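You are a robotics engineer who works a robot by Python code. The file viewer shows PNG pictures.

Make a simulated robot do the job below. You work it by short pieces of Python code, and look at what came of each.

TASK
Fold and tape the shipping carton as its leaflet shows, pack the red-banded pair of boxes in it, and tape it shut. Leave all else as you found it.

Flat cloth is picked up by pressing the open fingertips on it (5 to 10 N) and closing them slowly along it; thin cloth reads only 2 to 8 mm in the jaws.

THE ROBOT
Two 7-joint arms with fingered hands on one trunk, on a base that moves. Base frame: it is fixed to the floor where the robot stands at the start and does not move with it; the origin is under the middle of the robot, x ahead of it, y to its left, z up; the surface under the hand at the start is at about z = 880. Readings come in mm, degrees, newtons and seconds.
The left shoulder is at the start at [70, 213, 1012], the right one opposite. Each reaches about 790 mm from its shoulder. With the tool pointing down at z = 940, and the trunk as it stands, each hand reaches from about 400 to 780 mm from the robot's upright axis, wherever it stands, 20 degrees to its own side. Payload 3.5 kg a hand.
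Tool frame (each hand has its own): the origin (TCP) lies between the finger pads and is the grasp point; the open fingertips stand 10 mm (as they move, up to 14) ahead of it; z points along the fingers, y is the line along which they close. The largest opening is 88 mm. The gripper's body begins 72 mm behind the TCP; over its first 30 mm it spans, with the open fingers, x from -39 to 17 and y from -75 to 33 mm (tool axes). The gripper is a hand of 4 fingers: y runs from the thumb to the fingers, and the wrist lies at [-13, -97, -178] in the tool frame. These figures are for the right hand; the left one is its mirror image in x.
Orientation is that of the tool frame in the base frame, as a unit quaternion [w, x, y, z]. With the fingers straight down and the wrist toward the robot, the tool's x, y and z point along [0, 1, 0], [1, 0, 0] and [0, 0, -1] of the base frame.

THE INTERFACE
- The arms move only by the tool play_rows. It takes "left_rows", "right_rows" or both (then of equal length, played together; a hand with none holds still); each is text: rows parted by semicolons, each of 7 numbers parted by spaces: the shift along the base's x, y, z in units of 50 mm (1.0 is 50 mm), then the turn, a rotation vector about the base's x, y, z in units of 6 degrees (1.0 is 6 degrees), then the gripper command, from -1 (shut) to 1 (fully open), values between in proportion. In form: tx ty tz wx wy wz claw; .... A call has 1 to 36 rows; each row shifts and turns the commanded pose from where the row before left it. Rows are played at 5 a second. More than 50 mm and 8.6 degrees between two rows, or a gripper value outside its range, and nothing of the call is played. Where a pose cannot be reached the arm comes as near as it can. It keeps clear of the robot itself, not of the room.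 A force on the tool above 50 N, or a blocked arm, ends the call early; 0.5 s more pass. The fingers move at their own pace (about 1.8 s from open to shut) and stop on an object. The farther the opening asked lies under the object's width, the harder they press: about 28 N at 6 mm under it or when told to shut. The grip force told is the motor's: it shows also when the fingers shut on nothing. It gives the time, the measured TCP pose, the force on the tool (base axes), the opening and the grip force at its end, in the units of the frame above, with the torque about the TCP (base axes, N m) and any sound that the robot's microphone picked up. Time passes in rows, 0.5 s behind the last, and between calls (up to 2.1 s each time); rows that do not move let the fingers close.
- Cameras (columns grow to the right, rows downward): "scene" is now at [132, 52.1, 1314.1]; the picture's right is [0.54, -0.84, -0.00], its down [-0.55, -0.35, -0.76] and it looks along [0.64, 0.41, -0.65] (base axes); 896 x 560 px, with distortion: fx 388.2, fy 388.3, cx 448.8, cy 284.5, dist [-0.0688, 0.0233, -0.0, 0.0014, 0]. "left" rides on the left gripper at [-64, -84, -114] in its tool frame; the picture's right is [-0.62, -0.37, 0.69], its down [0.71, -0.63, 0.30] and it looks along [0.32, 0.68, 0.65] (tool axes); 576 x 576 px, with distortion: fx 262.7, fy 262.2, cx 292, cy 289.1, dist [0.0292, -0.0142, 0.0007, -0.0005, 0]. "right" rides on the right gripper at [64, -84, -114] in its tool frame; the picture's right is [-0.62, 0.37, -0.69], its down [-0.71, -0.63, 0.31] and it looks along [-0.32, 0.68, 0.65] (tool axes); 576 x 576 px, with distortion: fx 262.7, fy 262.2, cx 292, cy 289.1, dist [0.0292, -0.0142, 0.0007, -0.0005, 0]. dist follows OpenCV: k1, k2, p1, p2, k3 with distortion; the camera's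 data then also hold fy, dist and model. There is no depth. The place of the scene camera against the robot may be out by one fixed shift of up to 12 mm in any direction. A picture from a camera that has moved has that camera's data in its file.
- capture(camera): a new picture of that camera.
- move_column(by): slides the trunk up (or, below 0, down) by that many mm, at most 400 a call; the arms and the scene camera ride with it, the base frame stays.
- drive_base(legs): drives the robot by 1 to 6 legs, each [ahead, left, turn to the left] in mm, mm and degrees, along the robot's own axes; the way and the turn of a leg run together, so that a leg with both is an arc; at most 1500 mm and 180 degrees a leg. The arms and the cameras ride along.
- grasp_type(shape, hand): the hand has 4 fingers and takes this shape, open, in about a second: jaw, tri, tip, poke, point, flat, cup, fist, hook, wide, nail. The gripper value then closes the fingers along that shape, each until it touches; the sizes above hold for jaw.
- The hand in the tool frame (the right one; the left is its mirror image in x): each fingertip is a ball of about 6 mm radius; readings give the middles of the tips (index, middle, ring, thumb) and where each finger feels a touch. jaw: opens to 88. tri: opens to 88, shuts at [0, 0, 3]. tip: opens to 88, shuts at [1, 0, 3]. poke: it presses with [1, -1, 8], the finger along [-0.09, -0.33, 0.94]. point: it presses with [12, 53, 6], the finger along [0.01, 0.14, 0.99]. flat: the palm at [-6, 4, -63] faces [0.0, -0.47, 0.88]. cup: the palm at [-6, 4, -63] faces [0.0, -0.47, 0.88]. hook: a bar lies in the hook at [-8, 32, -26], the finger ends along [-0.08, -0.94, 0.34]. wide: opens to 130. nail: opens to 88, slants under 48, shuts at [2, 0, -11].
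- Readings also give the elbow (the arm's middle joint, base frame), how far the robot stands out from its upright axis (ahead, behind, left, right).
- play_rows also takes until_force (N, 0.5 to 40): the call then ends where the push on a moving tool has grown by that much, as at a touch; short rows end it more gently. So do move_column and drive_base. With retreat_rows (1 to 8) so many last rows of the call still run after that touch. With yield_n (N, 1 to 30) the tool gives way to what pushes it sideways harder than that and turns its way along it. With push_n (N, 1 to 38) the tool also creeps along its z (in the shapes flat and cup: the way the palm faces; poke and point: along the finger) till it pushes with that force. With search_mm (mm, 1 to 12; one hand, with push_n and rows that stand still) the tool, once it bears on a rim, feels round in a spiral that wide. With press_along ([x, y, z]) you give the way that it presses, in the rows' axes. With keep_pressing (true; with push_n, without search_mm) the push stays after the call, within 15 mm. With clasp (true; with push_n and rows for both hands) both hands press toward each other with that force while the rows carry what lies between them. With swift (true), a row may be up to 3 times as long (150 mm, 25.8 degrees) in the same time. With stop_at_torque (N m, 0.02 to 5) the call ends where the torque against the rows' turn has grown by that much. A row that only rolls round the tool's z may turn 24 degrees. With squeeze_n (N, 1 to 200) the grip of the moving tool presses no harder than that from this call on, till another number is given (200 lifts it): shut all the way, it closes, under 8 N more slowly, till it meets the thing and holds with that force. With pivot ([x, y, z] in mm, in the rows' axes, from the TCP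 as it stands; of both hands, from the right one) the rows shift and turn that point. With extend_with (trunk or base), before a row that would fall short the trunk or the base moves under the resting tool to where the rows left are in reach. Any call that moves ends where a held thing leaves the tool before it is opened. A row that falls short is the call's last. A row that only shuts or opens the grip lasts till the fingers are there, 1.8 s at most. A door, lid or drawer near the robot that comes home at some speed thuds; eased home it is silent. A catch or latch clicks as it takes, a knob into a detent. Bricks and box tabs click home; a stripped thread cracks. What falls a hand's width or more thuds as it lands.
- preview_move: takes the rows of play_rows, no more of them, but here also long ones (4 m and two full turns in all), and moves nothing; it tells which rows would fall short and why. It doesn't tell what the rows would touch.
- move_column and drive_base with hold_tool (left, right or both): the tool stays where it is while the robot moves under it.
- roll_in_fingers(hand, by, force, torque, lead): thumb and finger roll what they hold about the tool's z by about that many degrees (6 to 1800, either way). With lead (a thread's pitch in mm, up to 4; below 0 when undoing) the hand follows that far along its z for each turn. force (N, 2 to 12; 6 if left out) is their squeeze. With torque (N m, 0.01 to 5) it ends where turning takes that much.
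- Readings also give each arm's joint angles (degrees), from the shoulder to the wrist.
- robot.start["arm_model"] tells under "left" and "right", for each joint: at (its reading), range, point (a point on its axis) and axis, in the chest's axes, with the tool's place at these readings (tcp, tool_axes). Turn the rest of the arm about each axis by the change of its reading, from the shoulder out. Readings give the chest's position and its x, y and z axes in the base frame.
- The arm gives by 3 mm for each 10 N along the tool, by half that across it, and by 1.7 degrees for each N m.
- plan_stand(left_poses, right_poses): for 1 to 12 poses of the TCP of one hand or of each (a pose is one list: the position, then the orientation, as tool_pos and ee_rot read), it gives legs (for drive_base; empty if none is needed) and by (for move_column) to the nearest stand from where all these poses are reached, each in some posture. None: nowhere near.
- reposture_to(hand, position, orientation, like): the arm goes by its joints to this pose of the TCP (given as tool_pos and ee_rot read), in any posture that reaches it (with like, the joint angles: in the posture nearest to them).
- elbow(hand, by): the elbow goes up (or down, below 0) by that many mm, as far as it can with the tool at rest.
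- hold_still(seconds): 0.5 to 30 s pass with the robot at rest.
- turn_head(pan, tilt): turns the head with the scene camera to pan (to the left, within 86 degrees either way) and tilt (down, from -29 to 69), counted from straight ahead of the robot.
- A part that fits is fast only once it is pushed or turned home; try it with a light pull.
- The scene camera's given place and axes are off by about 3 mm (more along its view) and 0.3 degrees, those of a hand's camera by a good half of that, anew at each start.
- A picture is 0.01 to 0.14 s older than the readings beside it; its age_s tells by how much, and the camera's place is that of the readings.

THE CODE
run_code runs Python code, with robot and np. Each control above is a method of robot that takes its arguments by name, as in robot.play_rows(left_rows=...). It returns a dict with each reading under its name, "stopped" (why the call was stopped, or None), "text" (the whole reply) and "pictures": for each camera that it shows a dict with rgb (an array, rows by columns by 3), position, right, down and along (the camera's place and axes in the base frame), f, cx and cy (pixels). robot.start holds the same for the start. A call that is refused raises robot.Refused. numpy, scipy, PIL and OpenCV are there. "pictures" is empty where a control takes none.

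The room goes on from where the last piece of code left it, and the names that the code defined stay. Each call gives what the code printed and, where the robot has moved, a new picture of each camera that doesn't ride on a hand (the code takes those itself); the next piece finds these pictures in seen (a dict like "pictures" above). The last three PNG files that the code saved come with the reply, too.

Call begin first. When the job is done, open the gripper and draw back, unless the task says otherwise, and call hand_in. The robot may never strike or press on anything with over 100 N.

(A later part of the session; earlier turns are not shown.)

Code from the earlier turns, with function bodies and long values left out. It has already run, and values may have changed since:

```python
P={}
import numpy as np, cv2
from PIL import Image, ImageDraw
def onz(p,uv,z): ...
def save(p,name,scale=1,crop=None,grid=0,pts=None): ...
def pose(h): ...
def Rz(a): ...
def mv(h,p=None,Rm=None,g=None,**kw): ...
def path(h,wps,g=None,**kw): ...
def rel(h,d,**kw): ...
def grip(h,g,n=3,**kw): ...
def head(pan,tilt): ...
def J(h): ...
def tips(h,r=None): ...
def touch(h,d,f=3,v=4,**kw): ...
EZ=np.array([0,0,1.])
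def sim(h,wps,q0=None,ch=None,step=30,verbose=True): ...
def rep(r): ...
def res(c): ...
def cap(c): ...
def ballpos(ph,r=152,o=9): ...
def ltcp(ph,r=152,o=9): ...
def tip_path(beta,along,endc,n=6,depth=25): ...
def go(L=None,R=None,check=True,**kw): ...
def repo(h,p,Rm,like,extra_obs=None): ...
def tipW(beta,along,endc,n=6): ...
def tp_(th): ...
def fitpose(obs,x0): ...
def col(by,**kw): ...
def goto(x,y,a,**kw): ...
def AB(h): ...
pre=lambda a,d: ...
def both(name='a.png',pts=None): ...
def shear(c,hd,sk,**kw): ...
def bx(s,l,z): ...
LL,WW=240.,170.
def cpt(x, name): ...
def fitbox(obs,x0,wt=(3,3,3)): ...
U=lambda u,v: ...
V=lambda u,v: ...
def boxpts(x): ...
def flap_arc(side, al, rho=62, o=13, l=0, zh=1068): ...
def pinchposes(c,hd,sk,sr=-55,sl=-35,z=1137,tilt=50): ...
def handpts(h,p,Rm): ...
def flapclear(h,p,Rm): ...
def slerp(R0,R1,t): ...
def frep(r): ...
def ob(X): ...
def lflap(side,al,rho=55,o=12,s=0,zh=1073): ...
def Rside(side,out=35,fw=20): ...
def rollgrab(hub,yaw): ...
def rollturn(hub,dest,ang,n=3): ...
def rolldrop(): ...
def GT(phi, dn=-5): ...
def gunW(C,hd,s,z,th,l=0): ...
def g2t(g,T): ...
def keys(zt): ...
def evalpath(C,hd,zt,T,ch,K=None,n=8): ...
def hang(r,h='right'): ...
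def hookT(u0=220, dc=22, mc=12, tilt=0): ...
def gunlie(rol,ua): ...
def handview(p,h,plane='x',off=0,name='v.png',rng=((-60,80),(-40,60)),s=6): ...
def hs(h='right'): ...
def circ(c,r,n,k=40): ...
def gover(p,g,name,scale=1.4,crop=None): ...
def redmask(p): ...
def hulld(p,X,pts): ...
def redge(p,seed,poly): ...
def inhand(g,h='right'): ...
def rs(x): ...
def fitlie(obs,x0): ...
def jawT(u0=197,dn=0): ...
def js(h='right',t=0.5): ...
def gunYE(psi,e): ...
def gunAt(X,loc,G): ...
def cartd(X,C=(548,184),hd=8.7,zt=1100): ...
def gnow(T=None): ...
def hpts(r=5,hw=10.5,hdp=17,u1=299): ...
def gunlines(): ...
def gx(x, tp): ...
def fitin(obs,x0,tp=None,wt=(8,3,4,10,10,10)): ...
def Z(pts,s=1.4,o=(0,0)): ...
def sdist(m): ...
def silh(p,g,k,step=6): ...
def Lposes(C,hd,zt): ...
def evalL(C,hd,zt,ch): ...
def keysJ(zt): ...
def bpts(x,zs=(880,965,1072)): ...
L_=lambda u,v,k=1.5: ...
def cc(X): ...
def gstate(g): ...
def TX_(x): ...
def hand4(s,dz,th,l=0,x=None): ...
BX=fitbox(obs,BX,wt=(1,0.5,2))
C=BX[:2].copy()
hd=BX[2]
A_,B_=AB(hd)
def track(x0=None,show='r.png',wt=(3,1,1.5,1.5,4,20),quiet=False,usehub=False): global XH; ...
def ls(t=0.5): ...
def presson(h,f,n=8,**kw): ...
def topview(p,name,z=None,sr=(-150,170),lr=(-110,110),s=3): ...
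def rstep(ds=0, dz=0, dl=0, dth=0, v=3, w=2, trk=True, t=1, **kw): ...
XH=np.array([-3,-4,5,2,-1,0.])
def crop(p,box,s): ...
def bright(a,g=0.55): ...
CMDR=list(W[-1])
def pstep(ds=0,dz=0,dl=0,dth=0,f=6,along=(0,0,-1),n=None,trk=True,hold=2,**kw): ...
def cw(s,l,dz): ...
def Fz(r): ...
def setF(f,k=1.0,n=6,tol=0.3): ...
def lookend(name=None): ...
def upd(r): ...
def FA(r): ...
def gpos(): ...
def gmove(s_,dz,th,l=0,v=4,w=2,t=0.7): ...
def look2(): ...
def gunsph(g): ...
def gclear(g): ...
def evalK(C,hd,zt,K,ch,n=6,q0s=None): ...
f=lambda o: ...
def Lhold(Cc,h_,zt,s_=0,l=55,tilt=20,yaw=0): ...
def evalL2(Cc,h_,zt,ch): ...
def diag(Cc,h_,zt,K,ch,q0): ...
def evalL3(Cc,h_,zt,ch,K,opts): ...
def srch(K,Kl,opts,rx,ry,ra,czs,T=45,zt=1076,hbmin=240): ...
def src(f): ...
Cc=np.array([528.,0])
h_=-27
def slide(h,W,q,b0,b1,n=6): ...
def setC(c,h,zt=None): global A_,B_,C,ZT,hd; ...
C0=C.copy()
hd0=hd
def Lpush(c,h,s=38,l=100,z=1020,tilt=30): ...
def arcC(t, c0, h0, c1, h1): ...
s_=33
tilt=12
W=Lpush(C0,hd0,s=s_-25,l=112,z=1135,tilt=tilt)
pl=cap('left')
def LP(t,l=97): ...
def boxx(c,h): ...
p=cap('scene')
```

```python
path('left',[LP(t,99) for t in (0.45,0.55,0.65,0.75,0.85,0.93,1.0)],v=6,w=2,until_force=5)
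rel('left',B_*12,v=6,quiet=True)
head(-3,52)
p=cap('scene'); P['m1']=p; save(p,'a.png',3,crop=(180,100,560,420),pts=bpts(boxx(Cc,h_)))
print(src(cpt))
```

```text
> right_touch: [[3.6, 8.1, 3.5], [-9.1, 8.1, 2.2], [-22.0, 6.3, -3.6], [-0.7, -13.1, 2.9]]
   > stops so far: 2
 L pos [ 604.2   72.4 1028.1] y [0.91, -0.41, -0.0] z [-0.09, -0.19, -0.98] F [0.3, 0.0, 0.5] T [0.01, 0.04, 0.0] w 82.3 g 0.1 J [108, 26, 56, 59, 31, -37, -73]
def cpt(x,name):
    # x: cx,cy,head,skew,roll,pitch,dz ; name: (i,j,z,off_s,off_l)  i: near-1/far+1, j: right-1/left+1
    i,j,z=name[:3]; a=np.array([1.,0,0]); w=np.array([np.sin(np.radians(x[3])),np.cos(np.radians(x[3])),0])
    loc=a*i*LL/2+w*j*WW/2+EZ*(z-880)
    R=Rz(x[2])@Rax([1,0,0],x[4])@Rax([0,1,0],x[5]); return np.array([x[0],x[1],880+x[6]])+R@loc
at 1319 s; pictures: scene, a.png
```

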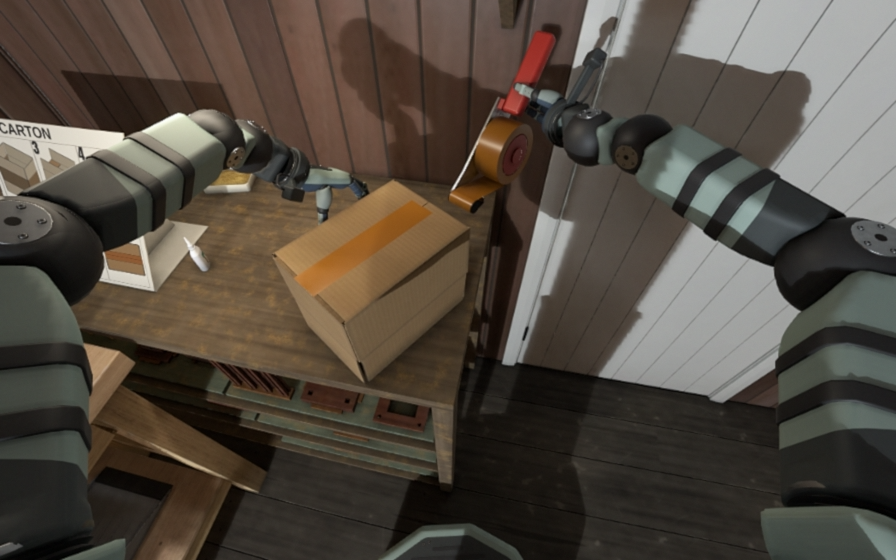

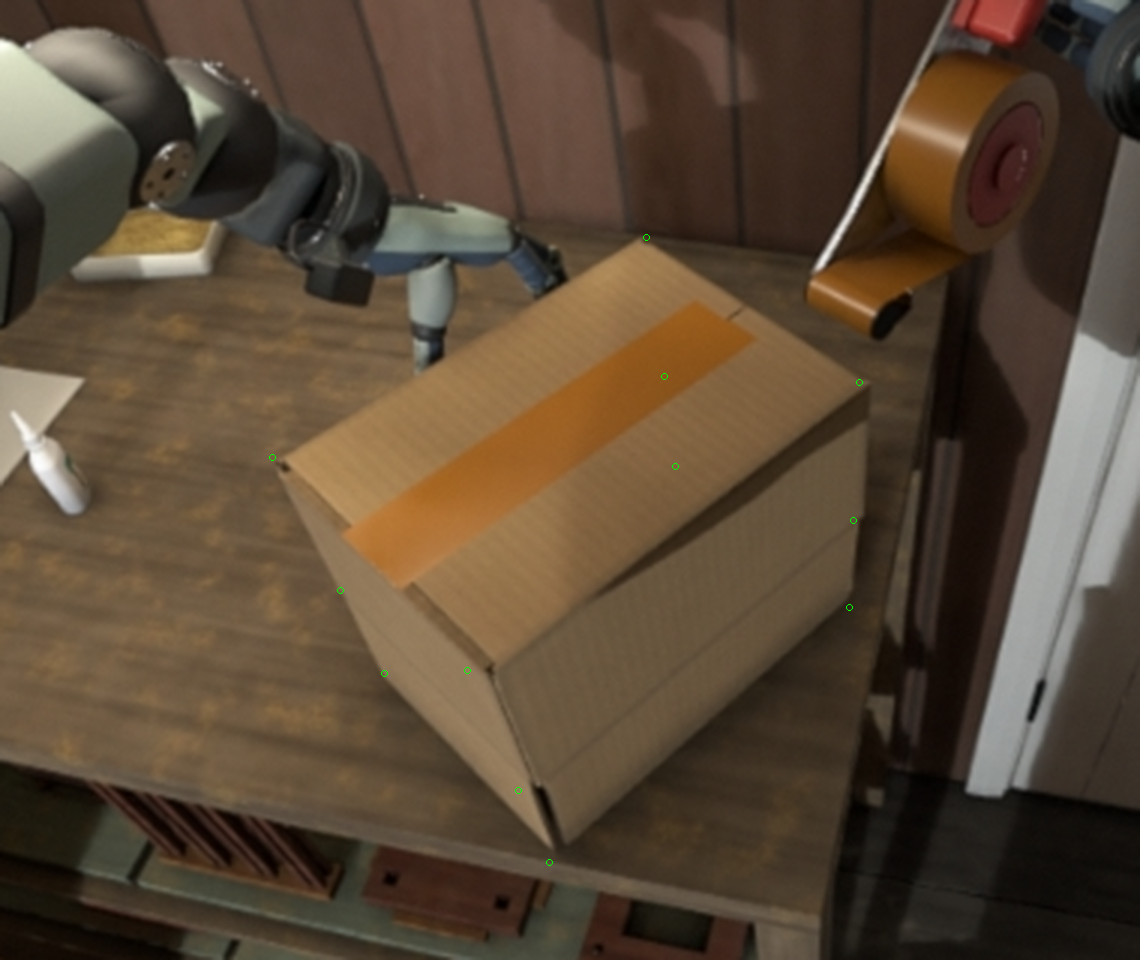

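```python
p=P['m1']
def Zc(u,v,k=3,o=(180,100)): return ((u+0.5)/k-0.5+o[0],(v+0.5)/k-0.5+o[1])
obs=[(p,(-1,1,1074),Zc(277,463)),(p,(1,1,1074),Zc(644,240)),(p,(1,-1,1074),Zc(869,384)),(p,(-1,-1,1074),Zc(494,674)),(p,(-1,-1,965),Zc(541,788))]
BX=fitbox(obs,boxx(Cc,h_),wt=(1,1,1)); print(LL,WW)
setC(BX[:2],BX[2])
rel('left',[0,0,95],v=20,quiet=True); grip('left',-1,n=9,quiet=True)
W=Lhold(C,hd,1076,-20,55,20,30); mv('left',W[0]+EZ*25,W[1],v=20,w=6)
pl=cap('left'); P['m2']=pl; save(pl,'b.png',1.5,pts=bpts(BX,(1074,)))
pr=cap('right'); P['m3']=pr; save(pr,'c.png',1.5,pts=bpts(BX,(965,1074)))
```

```text
box [530.5  -1.1 -25.5   0.    0.8   0.5  -0.5] res [0, 1, 0, -1, 1, -1, 0, 0, -1, 1]
240.0 170.0
   > right_touch: [[6.3, 9.3, 3.7], [-8.0, 7.8, 2.7], [-22.2, 7.5, -2.8], [1.5, -12.5, 3.8]]
   > stops so far: 2
 L pos [ 535.5   58.5 1108.7] y [0.07, -0.94, 0.35] z [0.02, -0.35, -0.94] F [0.9, -0.2, -0.5] T [0.0, -0.02, -0.01] w 0.0 g 27.9 J [109, 28, 51, 51, 4, -86, -104]
at 1330 s; pictures: scene, b.png, c.png
```

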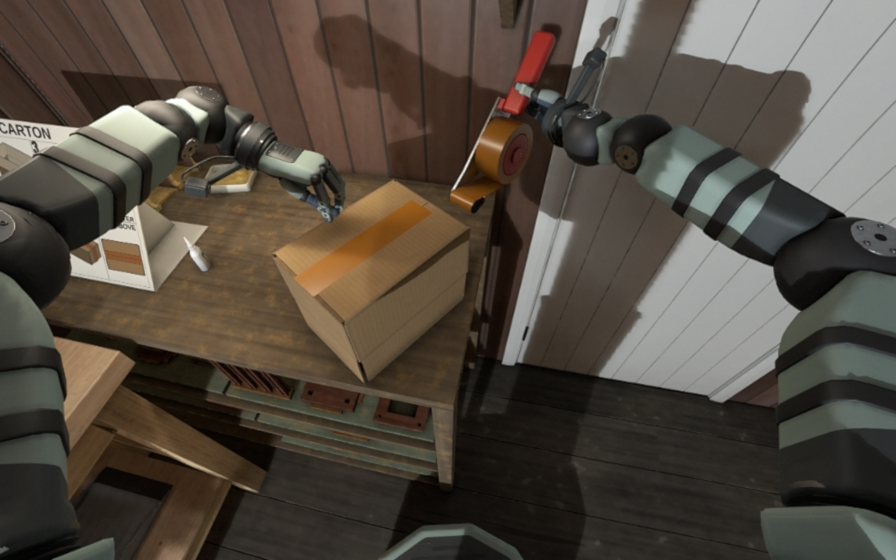

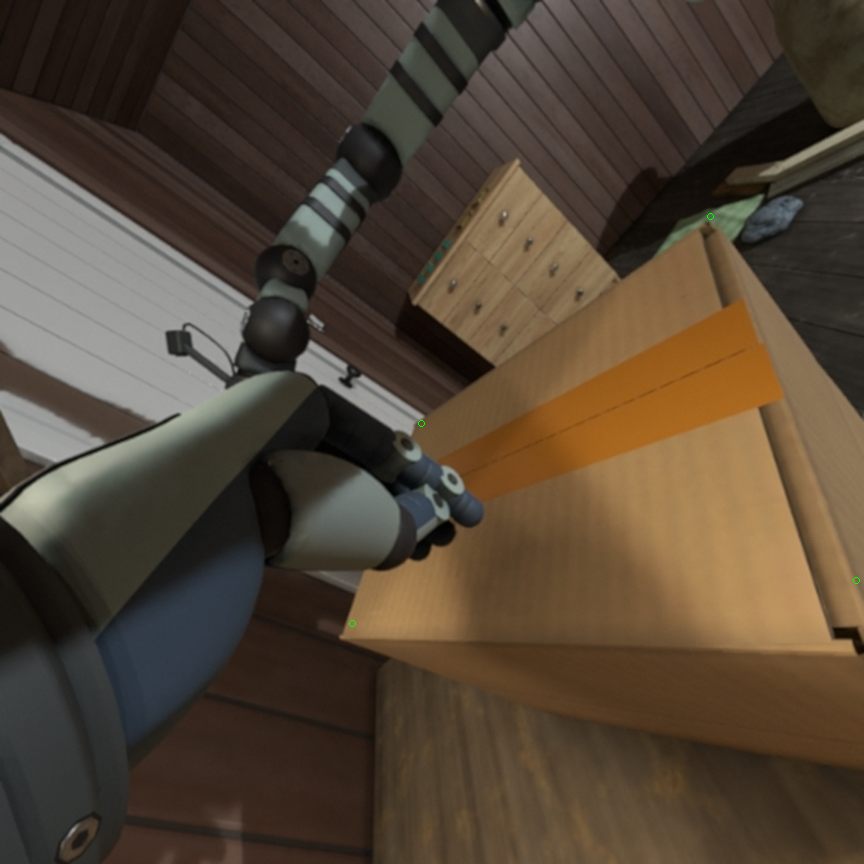

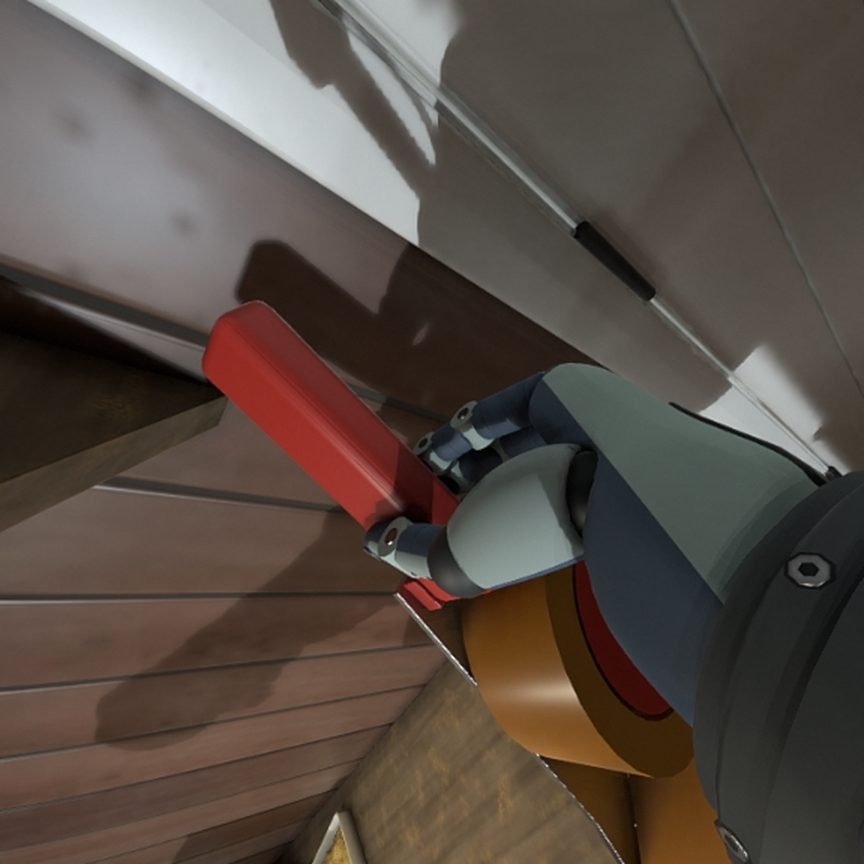

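```python
pl=P['m2']
obl=[(pl,(-1,-1,1074),L_(708,226)),(pl,(1,1,1074),L_(343,636)),(pl,(1,-1,1074),L_(417,427)),(pl,(-1,1,1074),L_(860,648))]
x1=fitbox(obl,BX,wt=(1,1,1))
BX=fitbox(obs+obl,BX,wt=(1,1,1)); setC(BX[:2],BX[2])
touch('left',[0,0,-35],f=3,v=4)
presson('left',14,press_along=[0,0,-1]); ls()
pl=cap('left'); topview(pl,'b.png',z=1075)
p=cap('scene'); topview(p,'a.png',z=1075)
```

```text
box [535.7   4.2 -26.9  -0.7  -0.1   0.4   1.5] res [1, 0, 1, 0, -1, 1, 0, 0]
box [535.5  -4.5 -26.6  -0.2  -1.8  -0.4  -2.1] res [1, -1, 0, -1, -1, -5, -4, -6, -2, -3, 2, 2, 5, -1, -1, 0, 0, -2]
   > right_touch: [[5.3, 8.7, 3.4], [-9.1, 7.1, 2.9], [-22.2, 6.9, -2.7], [0.2, -13.2, 3.0]]
   > stops so far: 2
   > stopped in row 9 (left hand): the force on the tool changed by as much as was asked; the commanded pose now lies on the row's line, as far along as the tool got
 L pos [ 534.8   57.6 1081.9] y [0.07, -0.94, 0.35] z [0.02, -0.35, -0.94] F [-0.3, -0.6, -0.4] T [-0.03, 0.02, 0.0] w 0.0 g 28.1 J [106, 28, 50, 51, 2, -84, -105]
 L [-27.2, 54.8, 8.0] F [2.1, 0.3, 14.6]  | R F [0.1, -0.3, -0.3] T [0.01, -0.14, -0.01]
at 1337 s; pictures: scene, b.png, a.png
```

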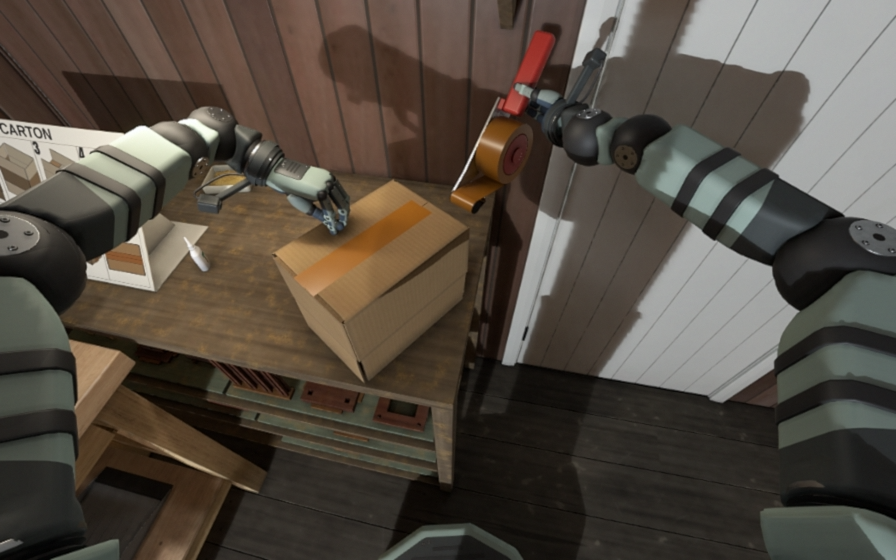

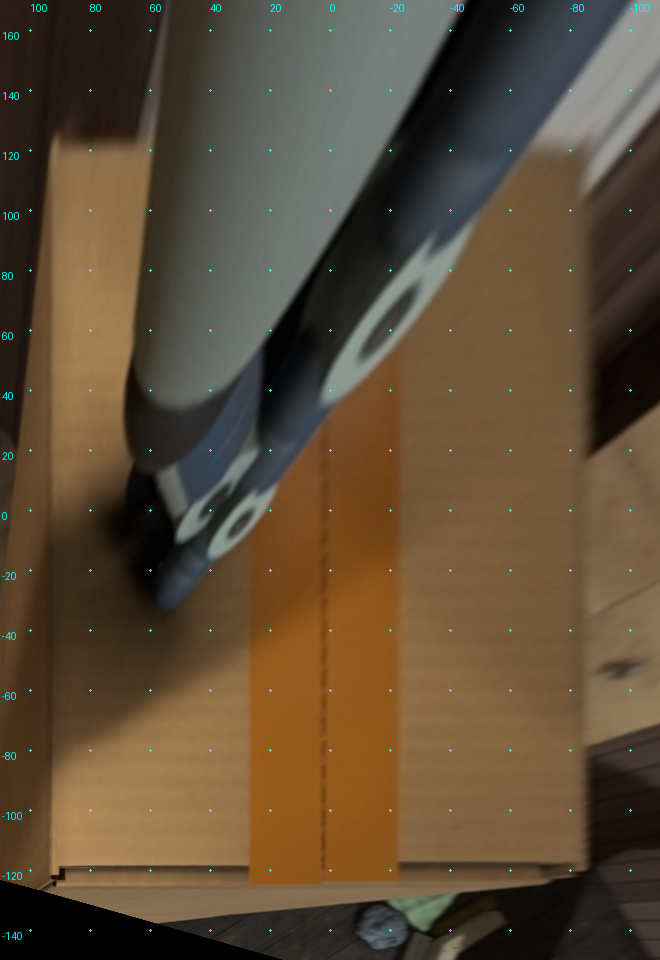

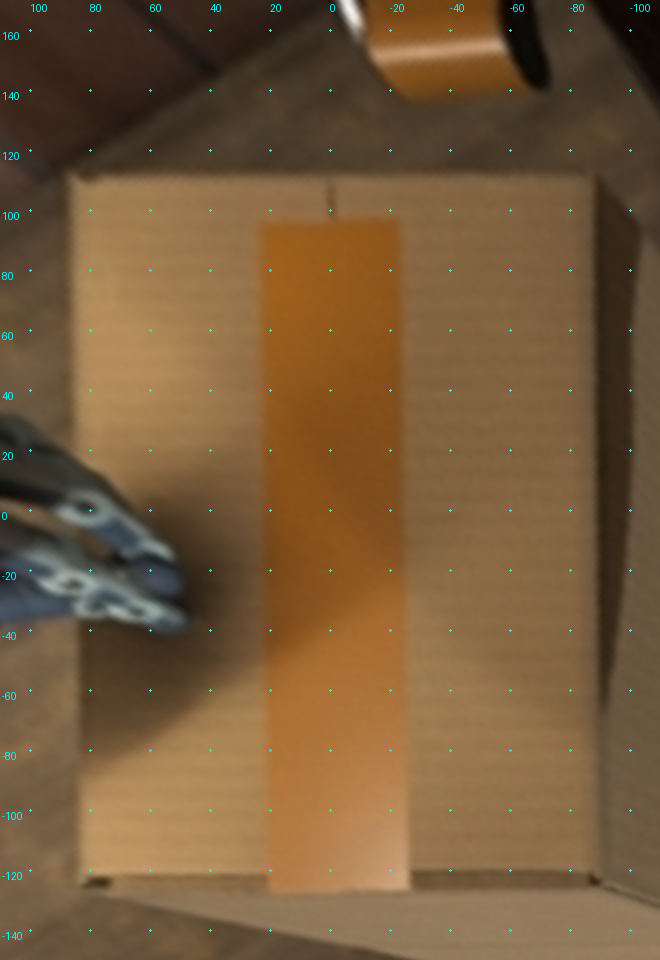

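```python
setC(C+B_[:2]*2,hd,1074)
print(onz(P['m1'],(503,363),0),onz(P['m1'],(520,365),0),onz(P['m1'],(708,396),0))
XP=np.array([-7,-3.7,3.5,0,-11,2.])
for W in (hand4(160,-35,140,0,XP),hand4(150,-55,154,0,XP)):
    print({k:round(v) for k,v in gclear(gx(XP,W)).items() if v<80}); sim('right',[W])
mv('right',*hand4(160,-35,140,0,XP),v=8,w=3,quiet=True); gstate(track(show=None))
mv('right',*hand4(150,-55,152,0,np.r_[XH[:5],XH[5]-2]),v=8,w=3,until_force=3); gstate(track(show='r.png')); ls()
p=cap('scene'); gover(p,gx(XH,pose('right')),'a.png',3,crop=(330,20,680,320))
```

```text
[ 953.8 -228.9    0. ] [ 965.6 -299.1    0. ] [ 1048.6 -1061.5     0. ]
{'wall': 44}
 sim right: err 0 margin 55 q [91, 32, 87, 68, 22, 24, 57] elb [ 482. -487. 1220.] {}
{'table': 76, 'wall': 25}
 sim right: err 0 margin 52 q [86, 29, 89, 58, 24, 13, 64] elb [ 483. -474. 1196.] {}
inhand [ -7.3  -5.3   2.8  -0.3 -10.3   3.6] med 0.3  roller s,l,dz [154.5   3.9 -30.3] theta 141.5 n tilt(A,Z) [0.6 0.1]
   > right_touch: [[4.0, 10.8, 3.8], [-9.8, 9.6, 2.9], [-23.0, 8.8, -1.3], [-0.8, -13.0, 2.9]]
   > stops so far: 2
 R pos [ 840.3 -160.3 1086.8] y [0.44, -0.22, -0.87] z [0.58, 0.81, 0.09] F [-0.6, -0.1, -4.7] T [-0.12, -0.22, -0.03] w 11.9 g 20.9 J [85, 31, 91, 61, 24, 15, 61]
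inhand [ -6.7  -2.9   2.7  -0.2 -12.9   4.6] med 0.4  roller s,l,dz [145.6 -10.9 -46.1] theta 154.9 n tilt(A,Z) [-2.5 -0.7]
 L [-27.2, 52.8, 8.0] F [2.1, 0.5, 14.3]  | R F [-0.1, -0.1, 0.2] T [-0.05, -0.3, -0.01]
at 1342 s; pictures: scene, r.png, a.png
```

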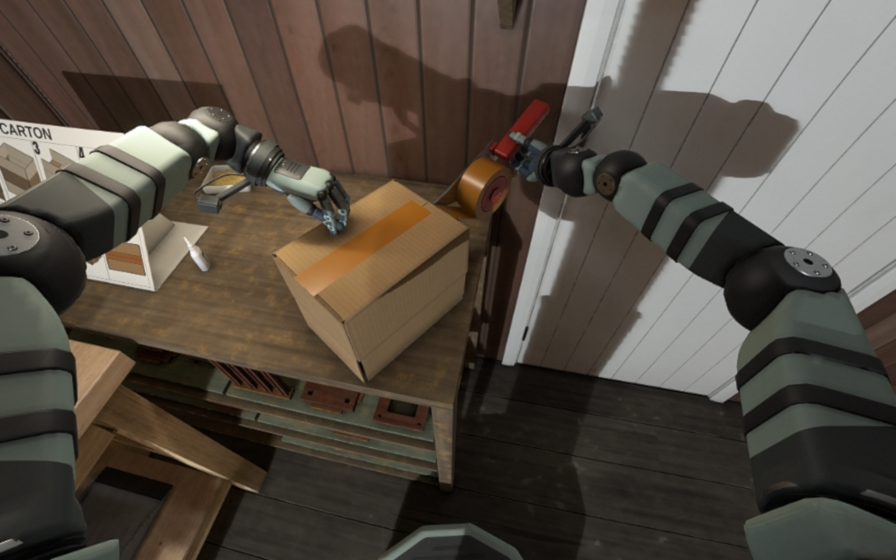

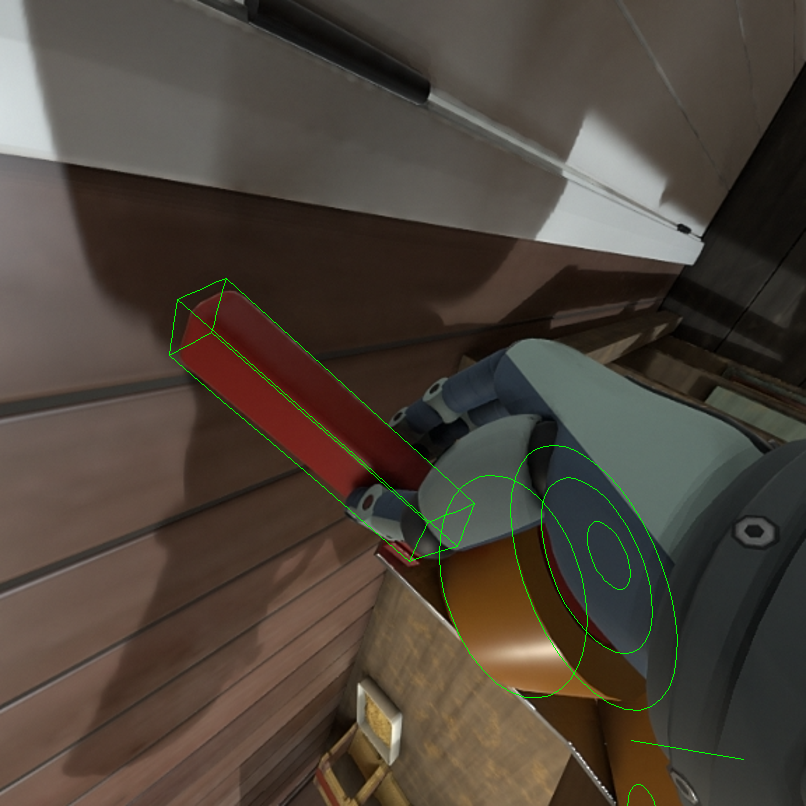

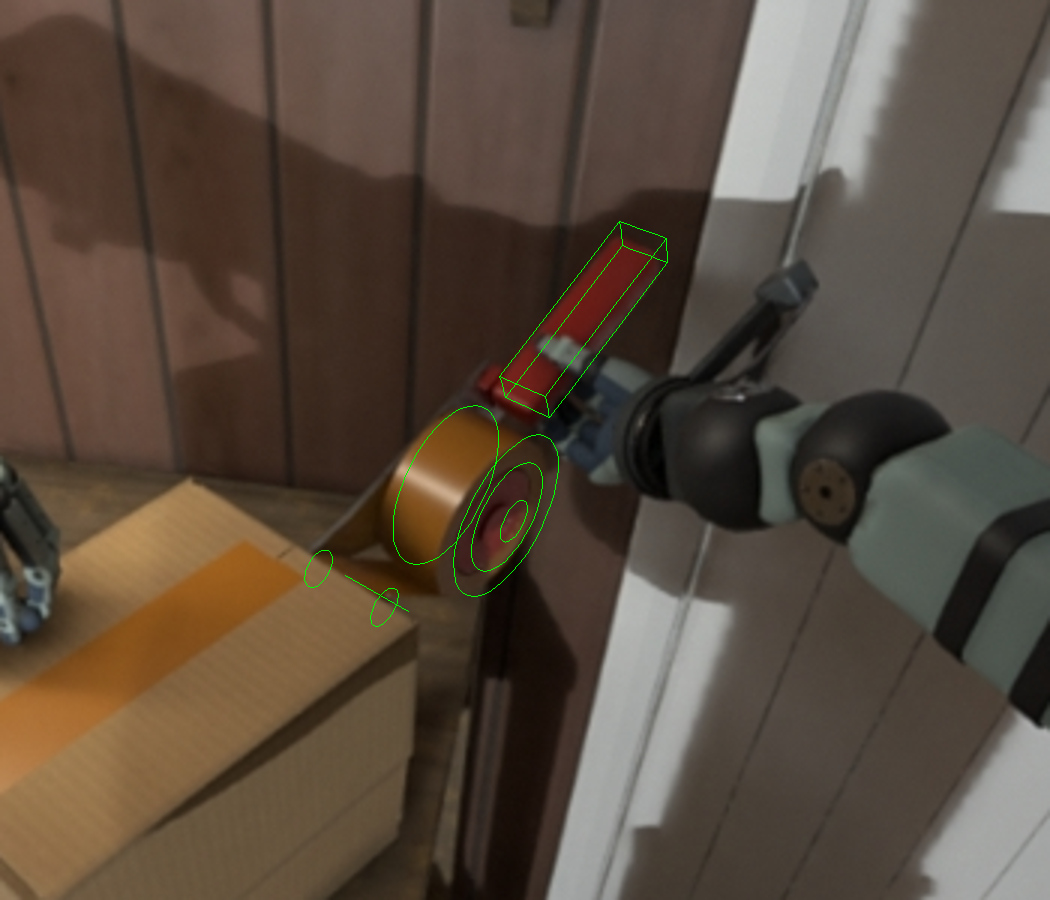

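```python
CMDR[:]=list(pose('right'))
rstep(ds=-2,dz=-8,dl=6)
r=pstep(f=4.5,along=-A_,n=8,hold=4)
print(r['text'][:300])
```

```text
L [-27.2, 52.8, 8.0] F [2.2, 0.3, 14.4]  | R F [0.1, 0.1, -0.3] T [-0.02, -0.23, 0.0]
inhand [ -9.3  -2.9   2.8  -0.  -11.8   3.7] med 0.3  roller s,l,dz [144.4   0.1 -58.6] theta 154.1 n tilt(A,Z) [-1.6 -0.1]
 L [-27.3, 52.8, 8.0] F [1.7, 0.1, 14.7]  | R F [1.1, -0.1, -0.3] T [-0.01, -0.35, -0.01]
inhand [ -8.3  -1.7   2.1   0.5 -10.6  -2.8] med 0.4  roller s,l,dz [136.1   3.8 -81.1] theta 147.4 n tilt(A,Z) [-0.6  0.4]
time_s: 1347.6
left_tool_pos: [535.7, 56.7, 1082.0]
left_ee_rot: [0.177, 0.984, 0.038, 0.009]
left_contact_force: [2.7, -0.8, 13.9]
left_mean force: [1.58, -0.63, 14.71]
left_still pressing with: 14
left_wrist_torque: [-0.01, -0.08, 0.02]
left_width: 0.0
left_grasp_force: 28.4
left_shape: jaw
left_f
at 1348 s; pictures: scene
```

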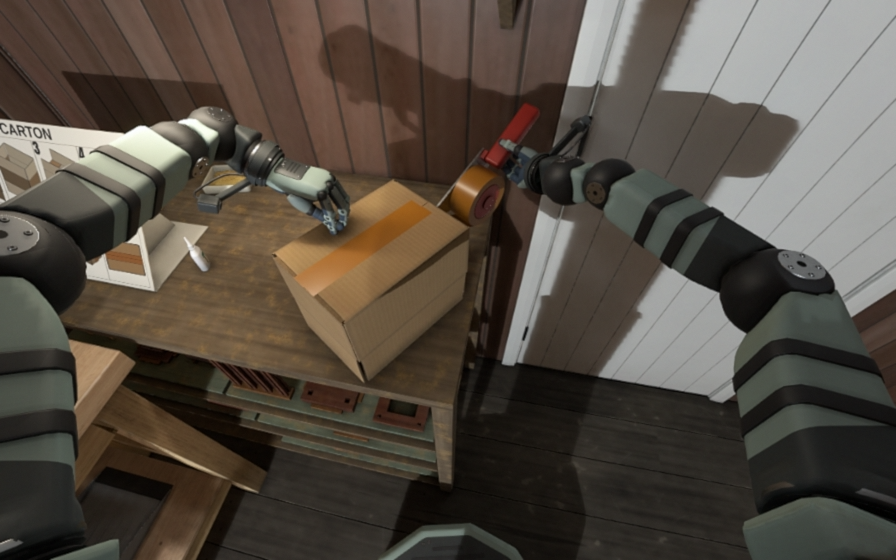

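```python
gmove(140,-52,162,l=0)
print({k:round(v) for k,v in gclear(gx(XH,pose('right'))).items() if v<80})
r=pstep(f=4.5,along=-A_,n=6,hold=3)
```

```text
L [-27.3, 52.8, 8.0] F [2.2, -0.0, 14.5]  | R F [0.3, -0.2, -0.1] T [-0.03, -0.32, 0.02]
inhand [-9.5 -1.4  1.9 -0.6 -7.3 -3. ] med 0.4  roller s,l,dz [137.9  10.2 -50.8] theta 162.2 n tilt(A,Z) [ 3.3 -0.4]
{'table': 63, 'wall': 29}
   [ heard rip ]
 L [-27.2, 52.7, 8.0] F [0.4, -0.1, 14.3]  | R F [4.5, 0.1, 0.4] T [0.01, -0.38, 0.02]
inhand [-8.6 -0.9  1.6 -0.6 -7.  -3.1] med 0.4  roller s,l,dz [136.6  12.7 -53.9] theta 161.8 n tilt(A,Z) [ 4.  -0.2]
at 1353 s; pictures: scene
```

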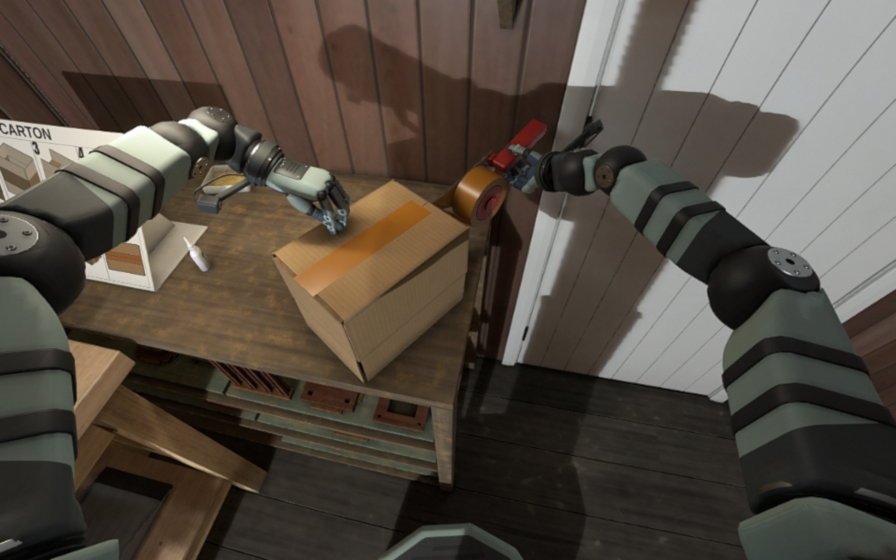

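```python
for i in range(4):
    r=pstep(dz=10.5,dl=-2,f=4.7,along=-A_,n=5,hold=1)
    s,th=gpos()
    if s[2]>-14: break
pr=cap('right'); Image.fromarray(bright(crop(pr,(250,330,576,576),3))).save('b.png')
```

```text
L [-27.2, 52.7, 8.0] F [0.8, 0.1, 14.4]  | R F [3.8, 0.4, 0.2] T [-0.0, -0.42, -0.02]
inhand [-8.3 -2.5  2.9 -0.4 -5.8 -6.4] med 0.4  roller s,l,dz [137.4  14.3 -52.7] theta 158.4 n tilt(A,Z) [5.1 0.2]
 L [-27.2, 52.7, 8.0] F [0.4, 0.5, 14.6]  | R F [4.9, 0.3, -0.0] T [-0.02, -0.48, -0.02]
inhand [-11.5  -0.7   1.5  -0.6  -4.5  -8.9] med 0.8  roller s,l,dz [137.   16.4 -53.3] theta 155.7 n tilt(A,Z) [6.7 0.4]
 L [-27.3, 52.7, 8.0] F [0.7, -0.5, 14.3]  | R F [3.7, -0.3, -0.1] T [-0.0, -0.57, 0.0]
inhand [-11.   -1.    2.1  -0.2  -7.2  -9.7] med 0.4  roller s,l,dz [136.2   4.9 -45.9] theta 154.8 n tilt(A,Z) [ 4.  -0.3]
   [ heard rip ]
 L [-27.3, 52.7, 8.0] F [-0.0, -0.2, 14.3]  | R F [4.1, 0.3, -0.2] T [-0.02, -0.61, -0.01]
inhand [-10.4  -1.8   2.6  -0.4  -8.7 -10.3] med 0.4  roller s,l,dz [136.1  -1.9 -35.3] theta 154.4 n tilt(A,Z) [ 2.7 -1. ]
at 1361 s; pictures: scene, b.png
```

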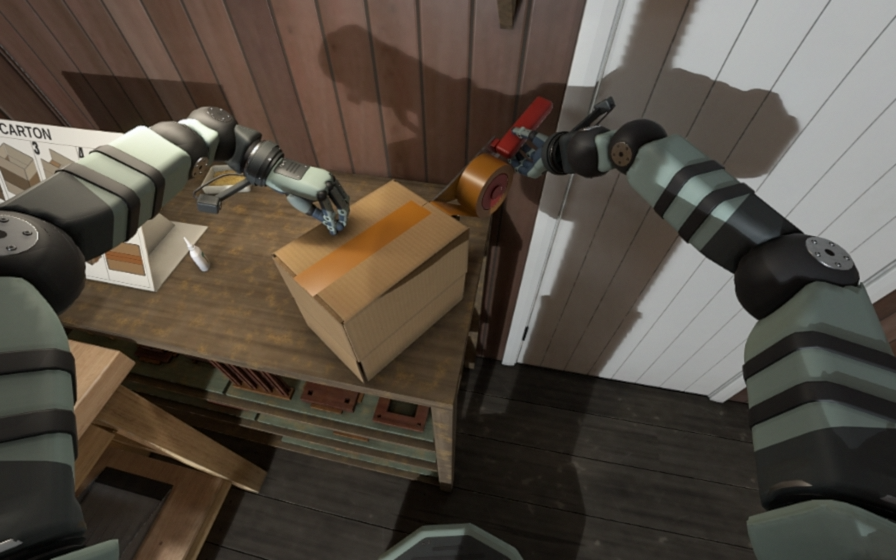

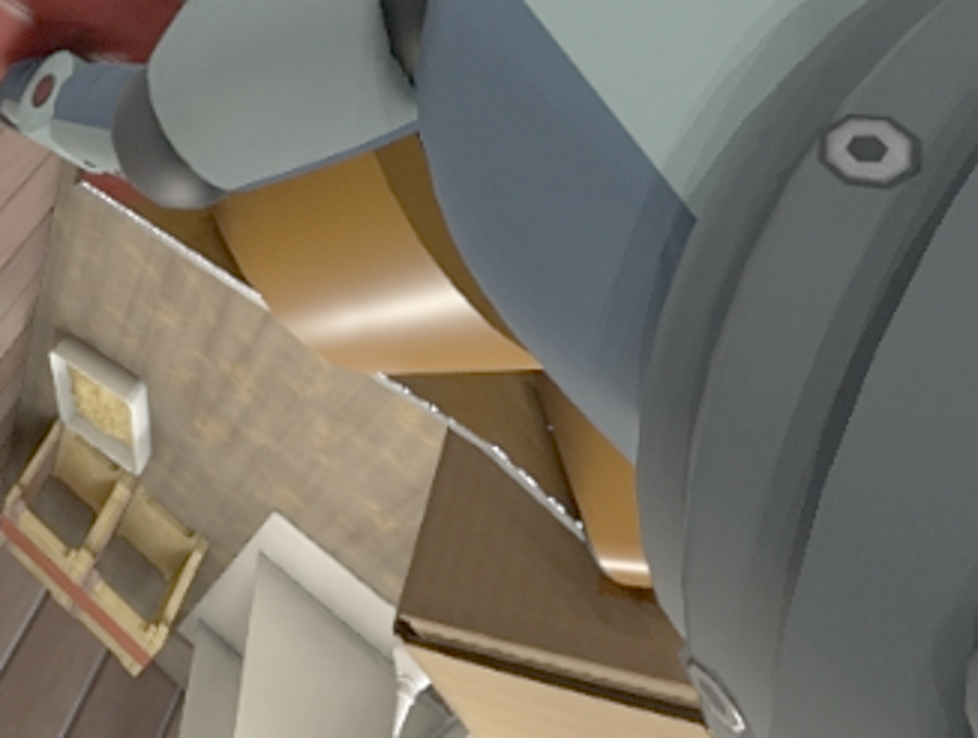

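```python
for i in range(4):
    r=pstep(dth=2.6,ds=3,f=4.5,along=-A_,n=5,hold=2)
    s,th=gpos()
    if s[2]>-13: break
pr=cap('right'); Image.fromarray(bright(crop(pr,(250,330,576,576),3))).save('b.png')
```

```text
L [-27.4, 52.6, 7.9] F [-0.1, -0.5, 14.5]  | R F [5.1, 0.1, -0.2] T [-0.03, -0.57, 0.03]
inhand [-11.2  -1.8   2.3  -0.5  -9.1 -10.2] med 0.3  roller s,l,dz [134.7  -5.1 -25.7] theta 157.1 n tilt(A,Z) [ 2.3 -1.5]
   [ heard rip ]
 L [-27.4, 52.5, 7.9] F [-0.6, -0.5, 14.8]  | R F [5.9, 0.3, -0.4] T [0.0, -0.51, 0.01]
inhand [-11.9  -0.6   2.4  -0.6  -8.2 -10.4] med 0.4  roller s,l,dz [134.8  -0.3 -18.9] theta 159.5 n tilt(A,Z) [ 3.3 -1.2]
 L [-27.6, 52.5, 8.0] F [1.6, -0.2, 14.5]  | R F [-0.4, -0.3, -0.3] T [0.0, -0.37, -0.04]
inhand [-9.1 -2.5  3.  -0.6 -6.1 -0.6] med 0.5  roller s,l,dz [127.    5.7  27.7] theta 172.2 n tilt(A,Z) [ 4.7 -0.4]
at 1367 s; pictures: scene, b.png
```

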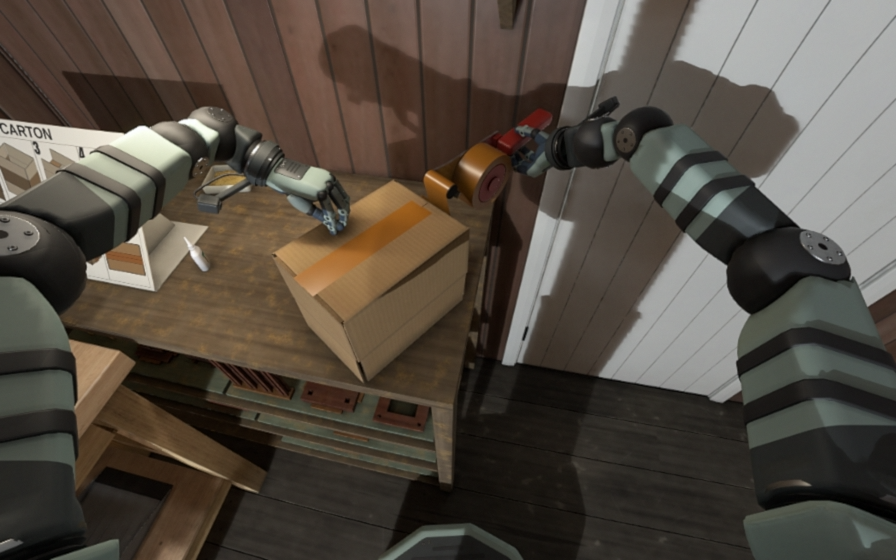

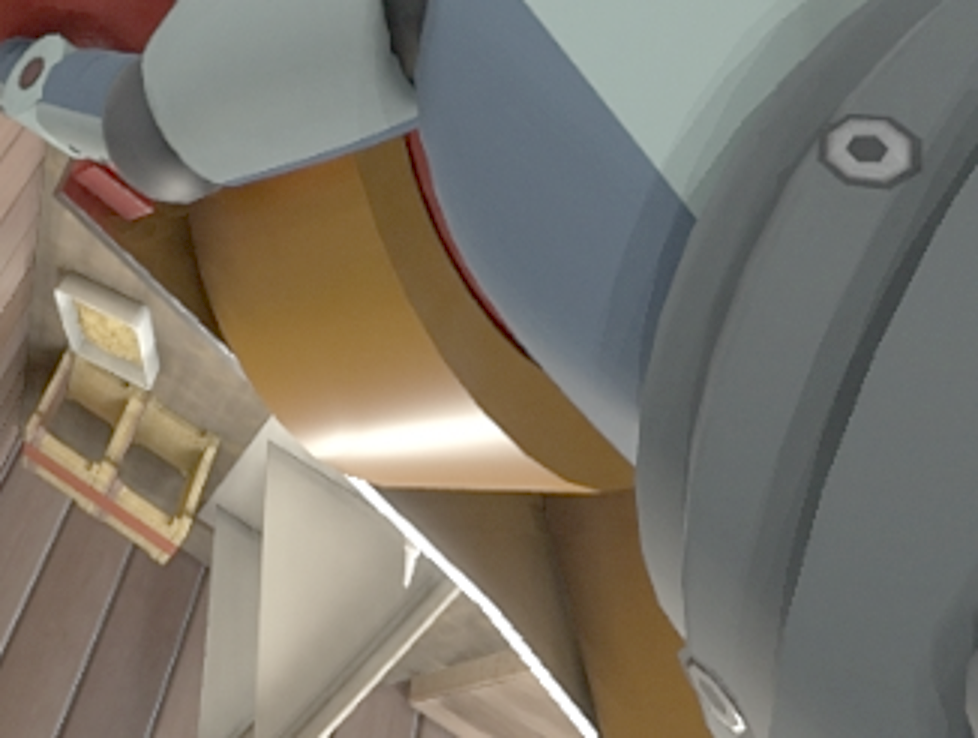

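```python
def gm(s_,dz,th,l=0,v=6,w=3,da=0,t=0.5):
    x=np.array(XH,float); x[5]+=da
    W=hand4(s_,dz,th,l,x); gc=gclear(gx(x,W)); assert min(gc.values())>12,gc
    r=mv('right',*W,v=v,w=w,quiet=True); CMDR[:]=list(W); r=ls(t); gstate(track(show=None)); return r
gm(148,18,152); gm(156,0,130,da=2); gm(160,-5,108,da=3); gm(160,-5,86,da=2); gm(152,10,68,da=2)
p=cap('scene'); gover(p,gx(XH,pose('right')),'a.png',3,crop=(280,0,630,300))
```

```text
L [-27.5, 52.7, 8.0] F [0.8, -0.2, 14.0]  | R F [-0.3, -0.2, -0.3] T [0.01, -0.3, -0.01]
inhand [-11.7  -1.9   4.8  -0.8  -5.1  -5.6] med 0.4  roller s,l,dz [154.2   6.   -0.3] theta 147.2 n tilt(A,Z) [1.2 0. ]
 L [-27.5, 52.7, 8.0] F [1.5, -0.1, 14.3]  | R F [-0.2, 0.1, 0.3] T [0.02, -0.18, -0.01]
inhand [-8.9 -2.3  4.  -0.6 -8.3 -2.1] med 0.3  roller s,l,dz [153.5 -10.5   6.4] theta 131.2 n tilt(A,Z) [-2.1 -2.2]
 L [-27.5, 52.7, 8.0] F [1.1, -0.1, 14.4]  | R F [-2.1, -1.7, -6.4] T [-0.0, 0.05, -0.01]
inhand [-10.1  -2.4   5.   -0.   -5.8   4.4] med 0.8  roller s,l,dz [146.2   5.7   1.2] theta 112.1 n tilt(A,Z) [-0.3  2.5]
 L [-27.7, 52.7, 8.0] F [1.4, -0.1, 14.2]  | R F [0.3, 0.3, -0.2] T [0.02, 0.09, 0.0]
inhand [-7.1 -6.4  3.3  0.5 -8.4  9.7] med 0.5  roller s,l,dz [149.   -8.4  -1.6] theta 88.6 n tilt(A,Z) [-0.2 -2.5]
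 L [-27.7, 52.9, 8.0] F [2.5, -0.3, 14.8]  | R F [0.4, -0.3, -0.2] T [-0.02, 0.2, -0.01]
inhand [-6.8 -5.8  3.7 -0.1 -8.6 12.3] med 0.5  roller s,l,dz [149.9  -1.7   9.2] theta 68.7 n tilt(A,Z) [ 0.5 -0.4]
at 1385 s; pictures: scene, a.png
```

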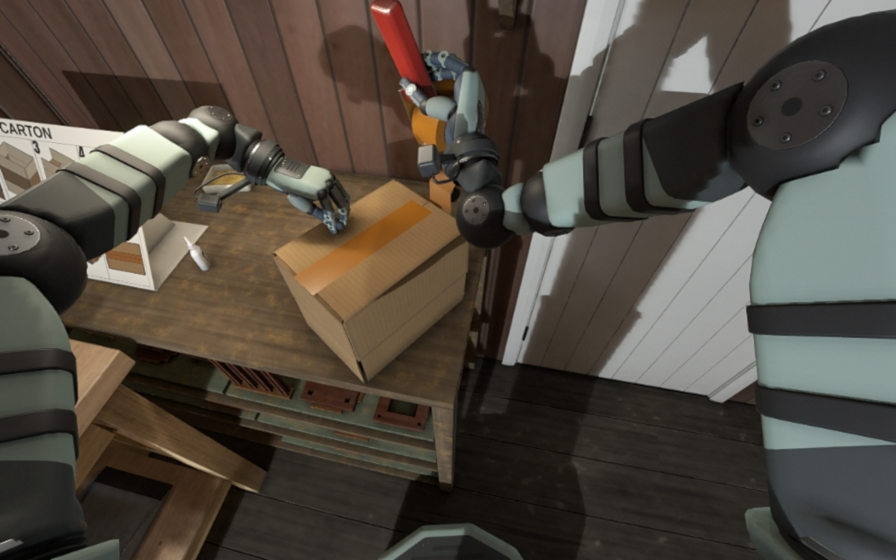

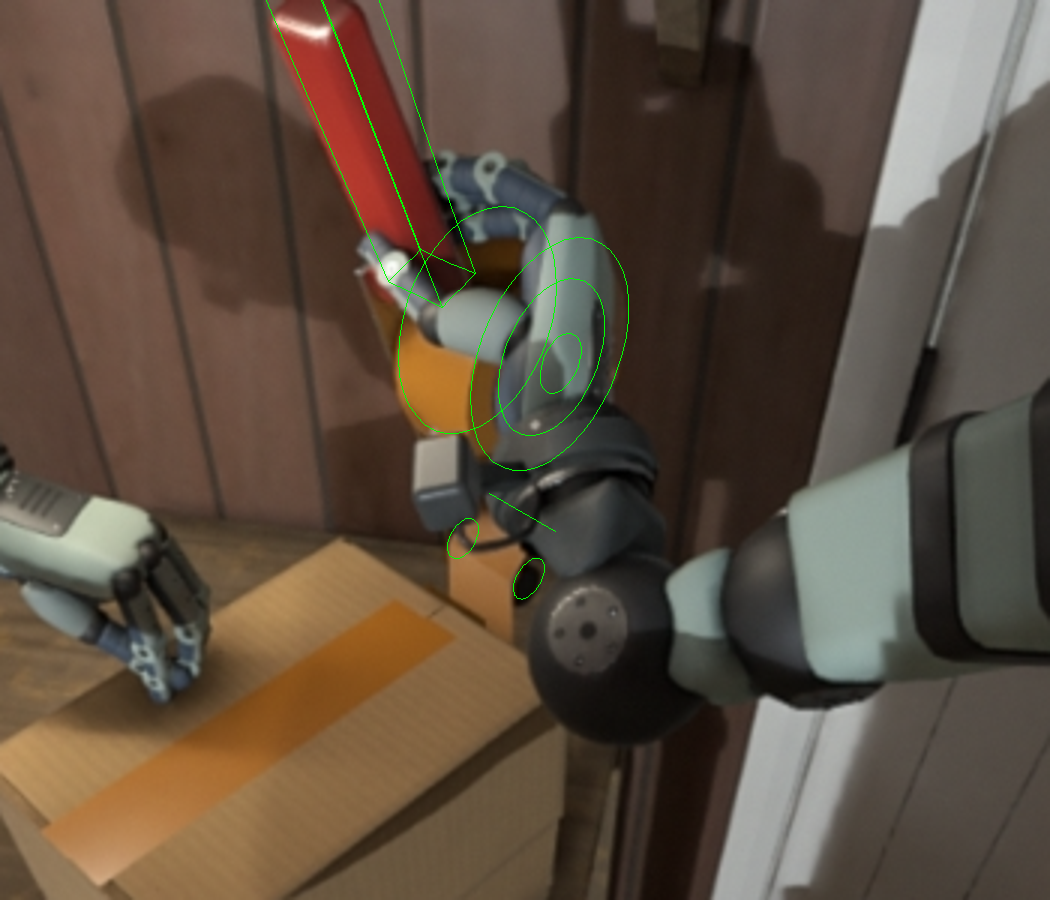

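```python
gm(128,24,62); gm(92,17,62)
r=pstep(f=3,n=6,hold=3)
r=pstep(f=5,n=4,hold=2)
p=cap('scene'); save(p,'a.png',4,crop=(330,120,530,290))
```

```text
L [-27.8, 53.0, 8.0] F [2.6, -0.3, 14.3]  | R F [0.2, 0.3, 0.2] T [-0.03, 0.24, 0.0]
inhand [-8.2 -4.8  3.4  0.4 -9.6 13.8] med 0.6  roller s,l,dz [123.   -2.9  22.3] theta 63.4 n tilt(A,Z) [-0.2 -1.2]
 L [-27.6, 52.4, 7.9] F [3.1, -0.3, 14.4]  | R F [0.1, -0.1, -0.6] T [0.01, 0.25, -0.01]
inhand [-6.  -4.2  3.4  0.4 -7.2 11.5] med 0.8  roller s,l,dz [97.9  8.2 21.9] theta 59.7 n tilt(A,Z) [-0.9  2.3]
 L [-27.6, 52.4, 7.9] F [3.5, -0.3, 14.3]  | R F [-0.1, -0.1, 1.8] T [-0.06, 0.14, 0.02]
inhand [-5.8 -4.6  4.1  0.8 -6.7  9.1] med 1.1  roller s,l,dz [107.8  10.3  18.9] theta 57.1 n tilt(A,Z) [-1.5  2.5]
 L [-27.6, 52.4, 7.9] F [3.4, 0.2, 14.2]  | R F [-0.4, 0.3, 3.1] T [-0.02, 0.04, -0.02]
inhand [ -6.6  -5.1   3.5  -0.5 -10.    8.6] med 0.5  roller s,l,dz [107.5  -0.6  15.1] theta 56.6 n tilt(A,Z) [1.6 0.6]
at 1395 s; pictures: scene, a.png
```

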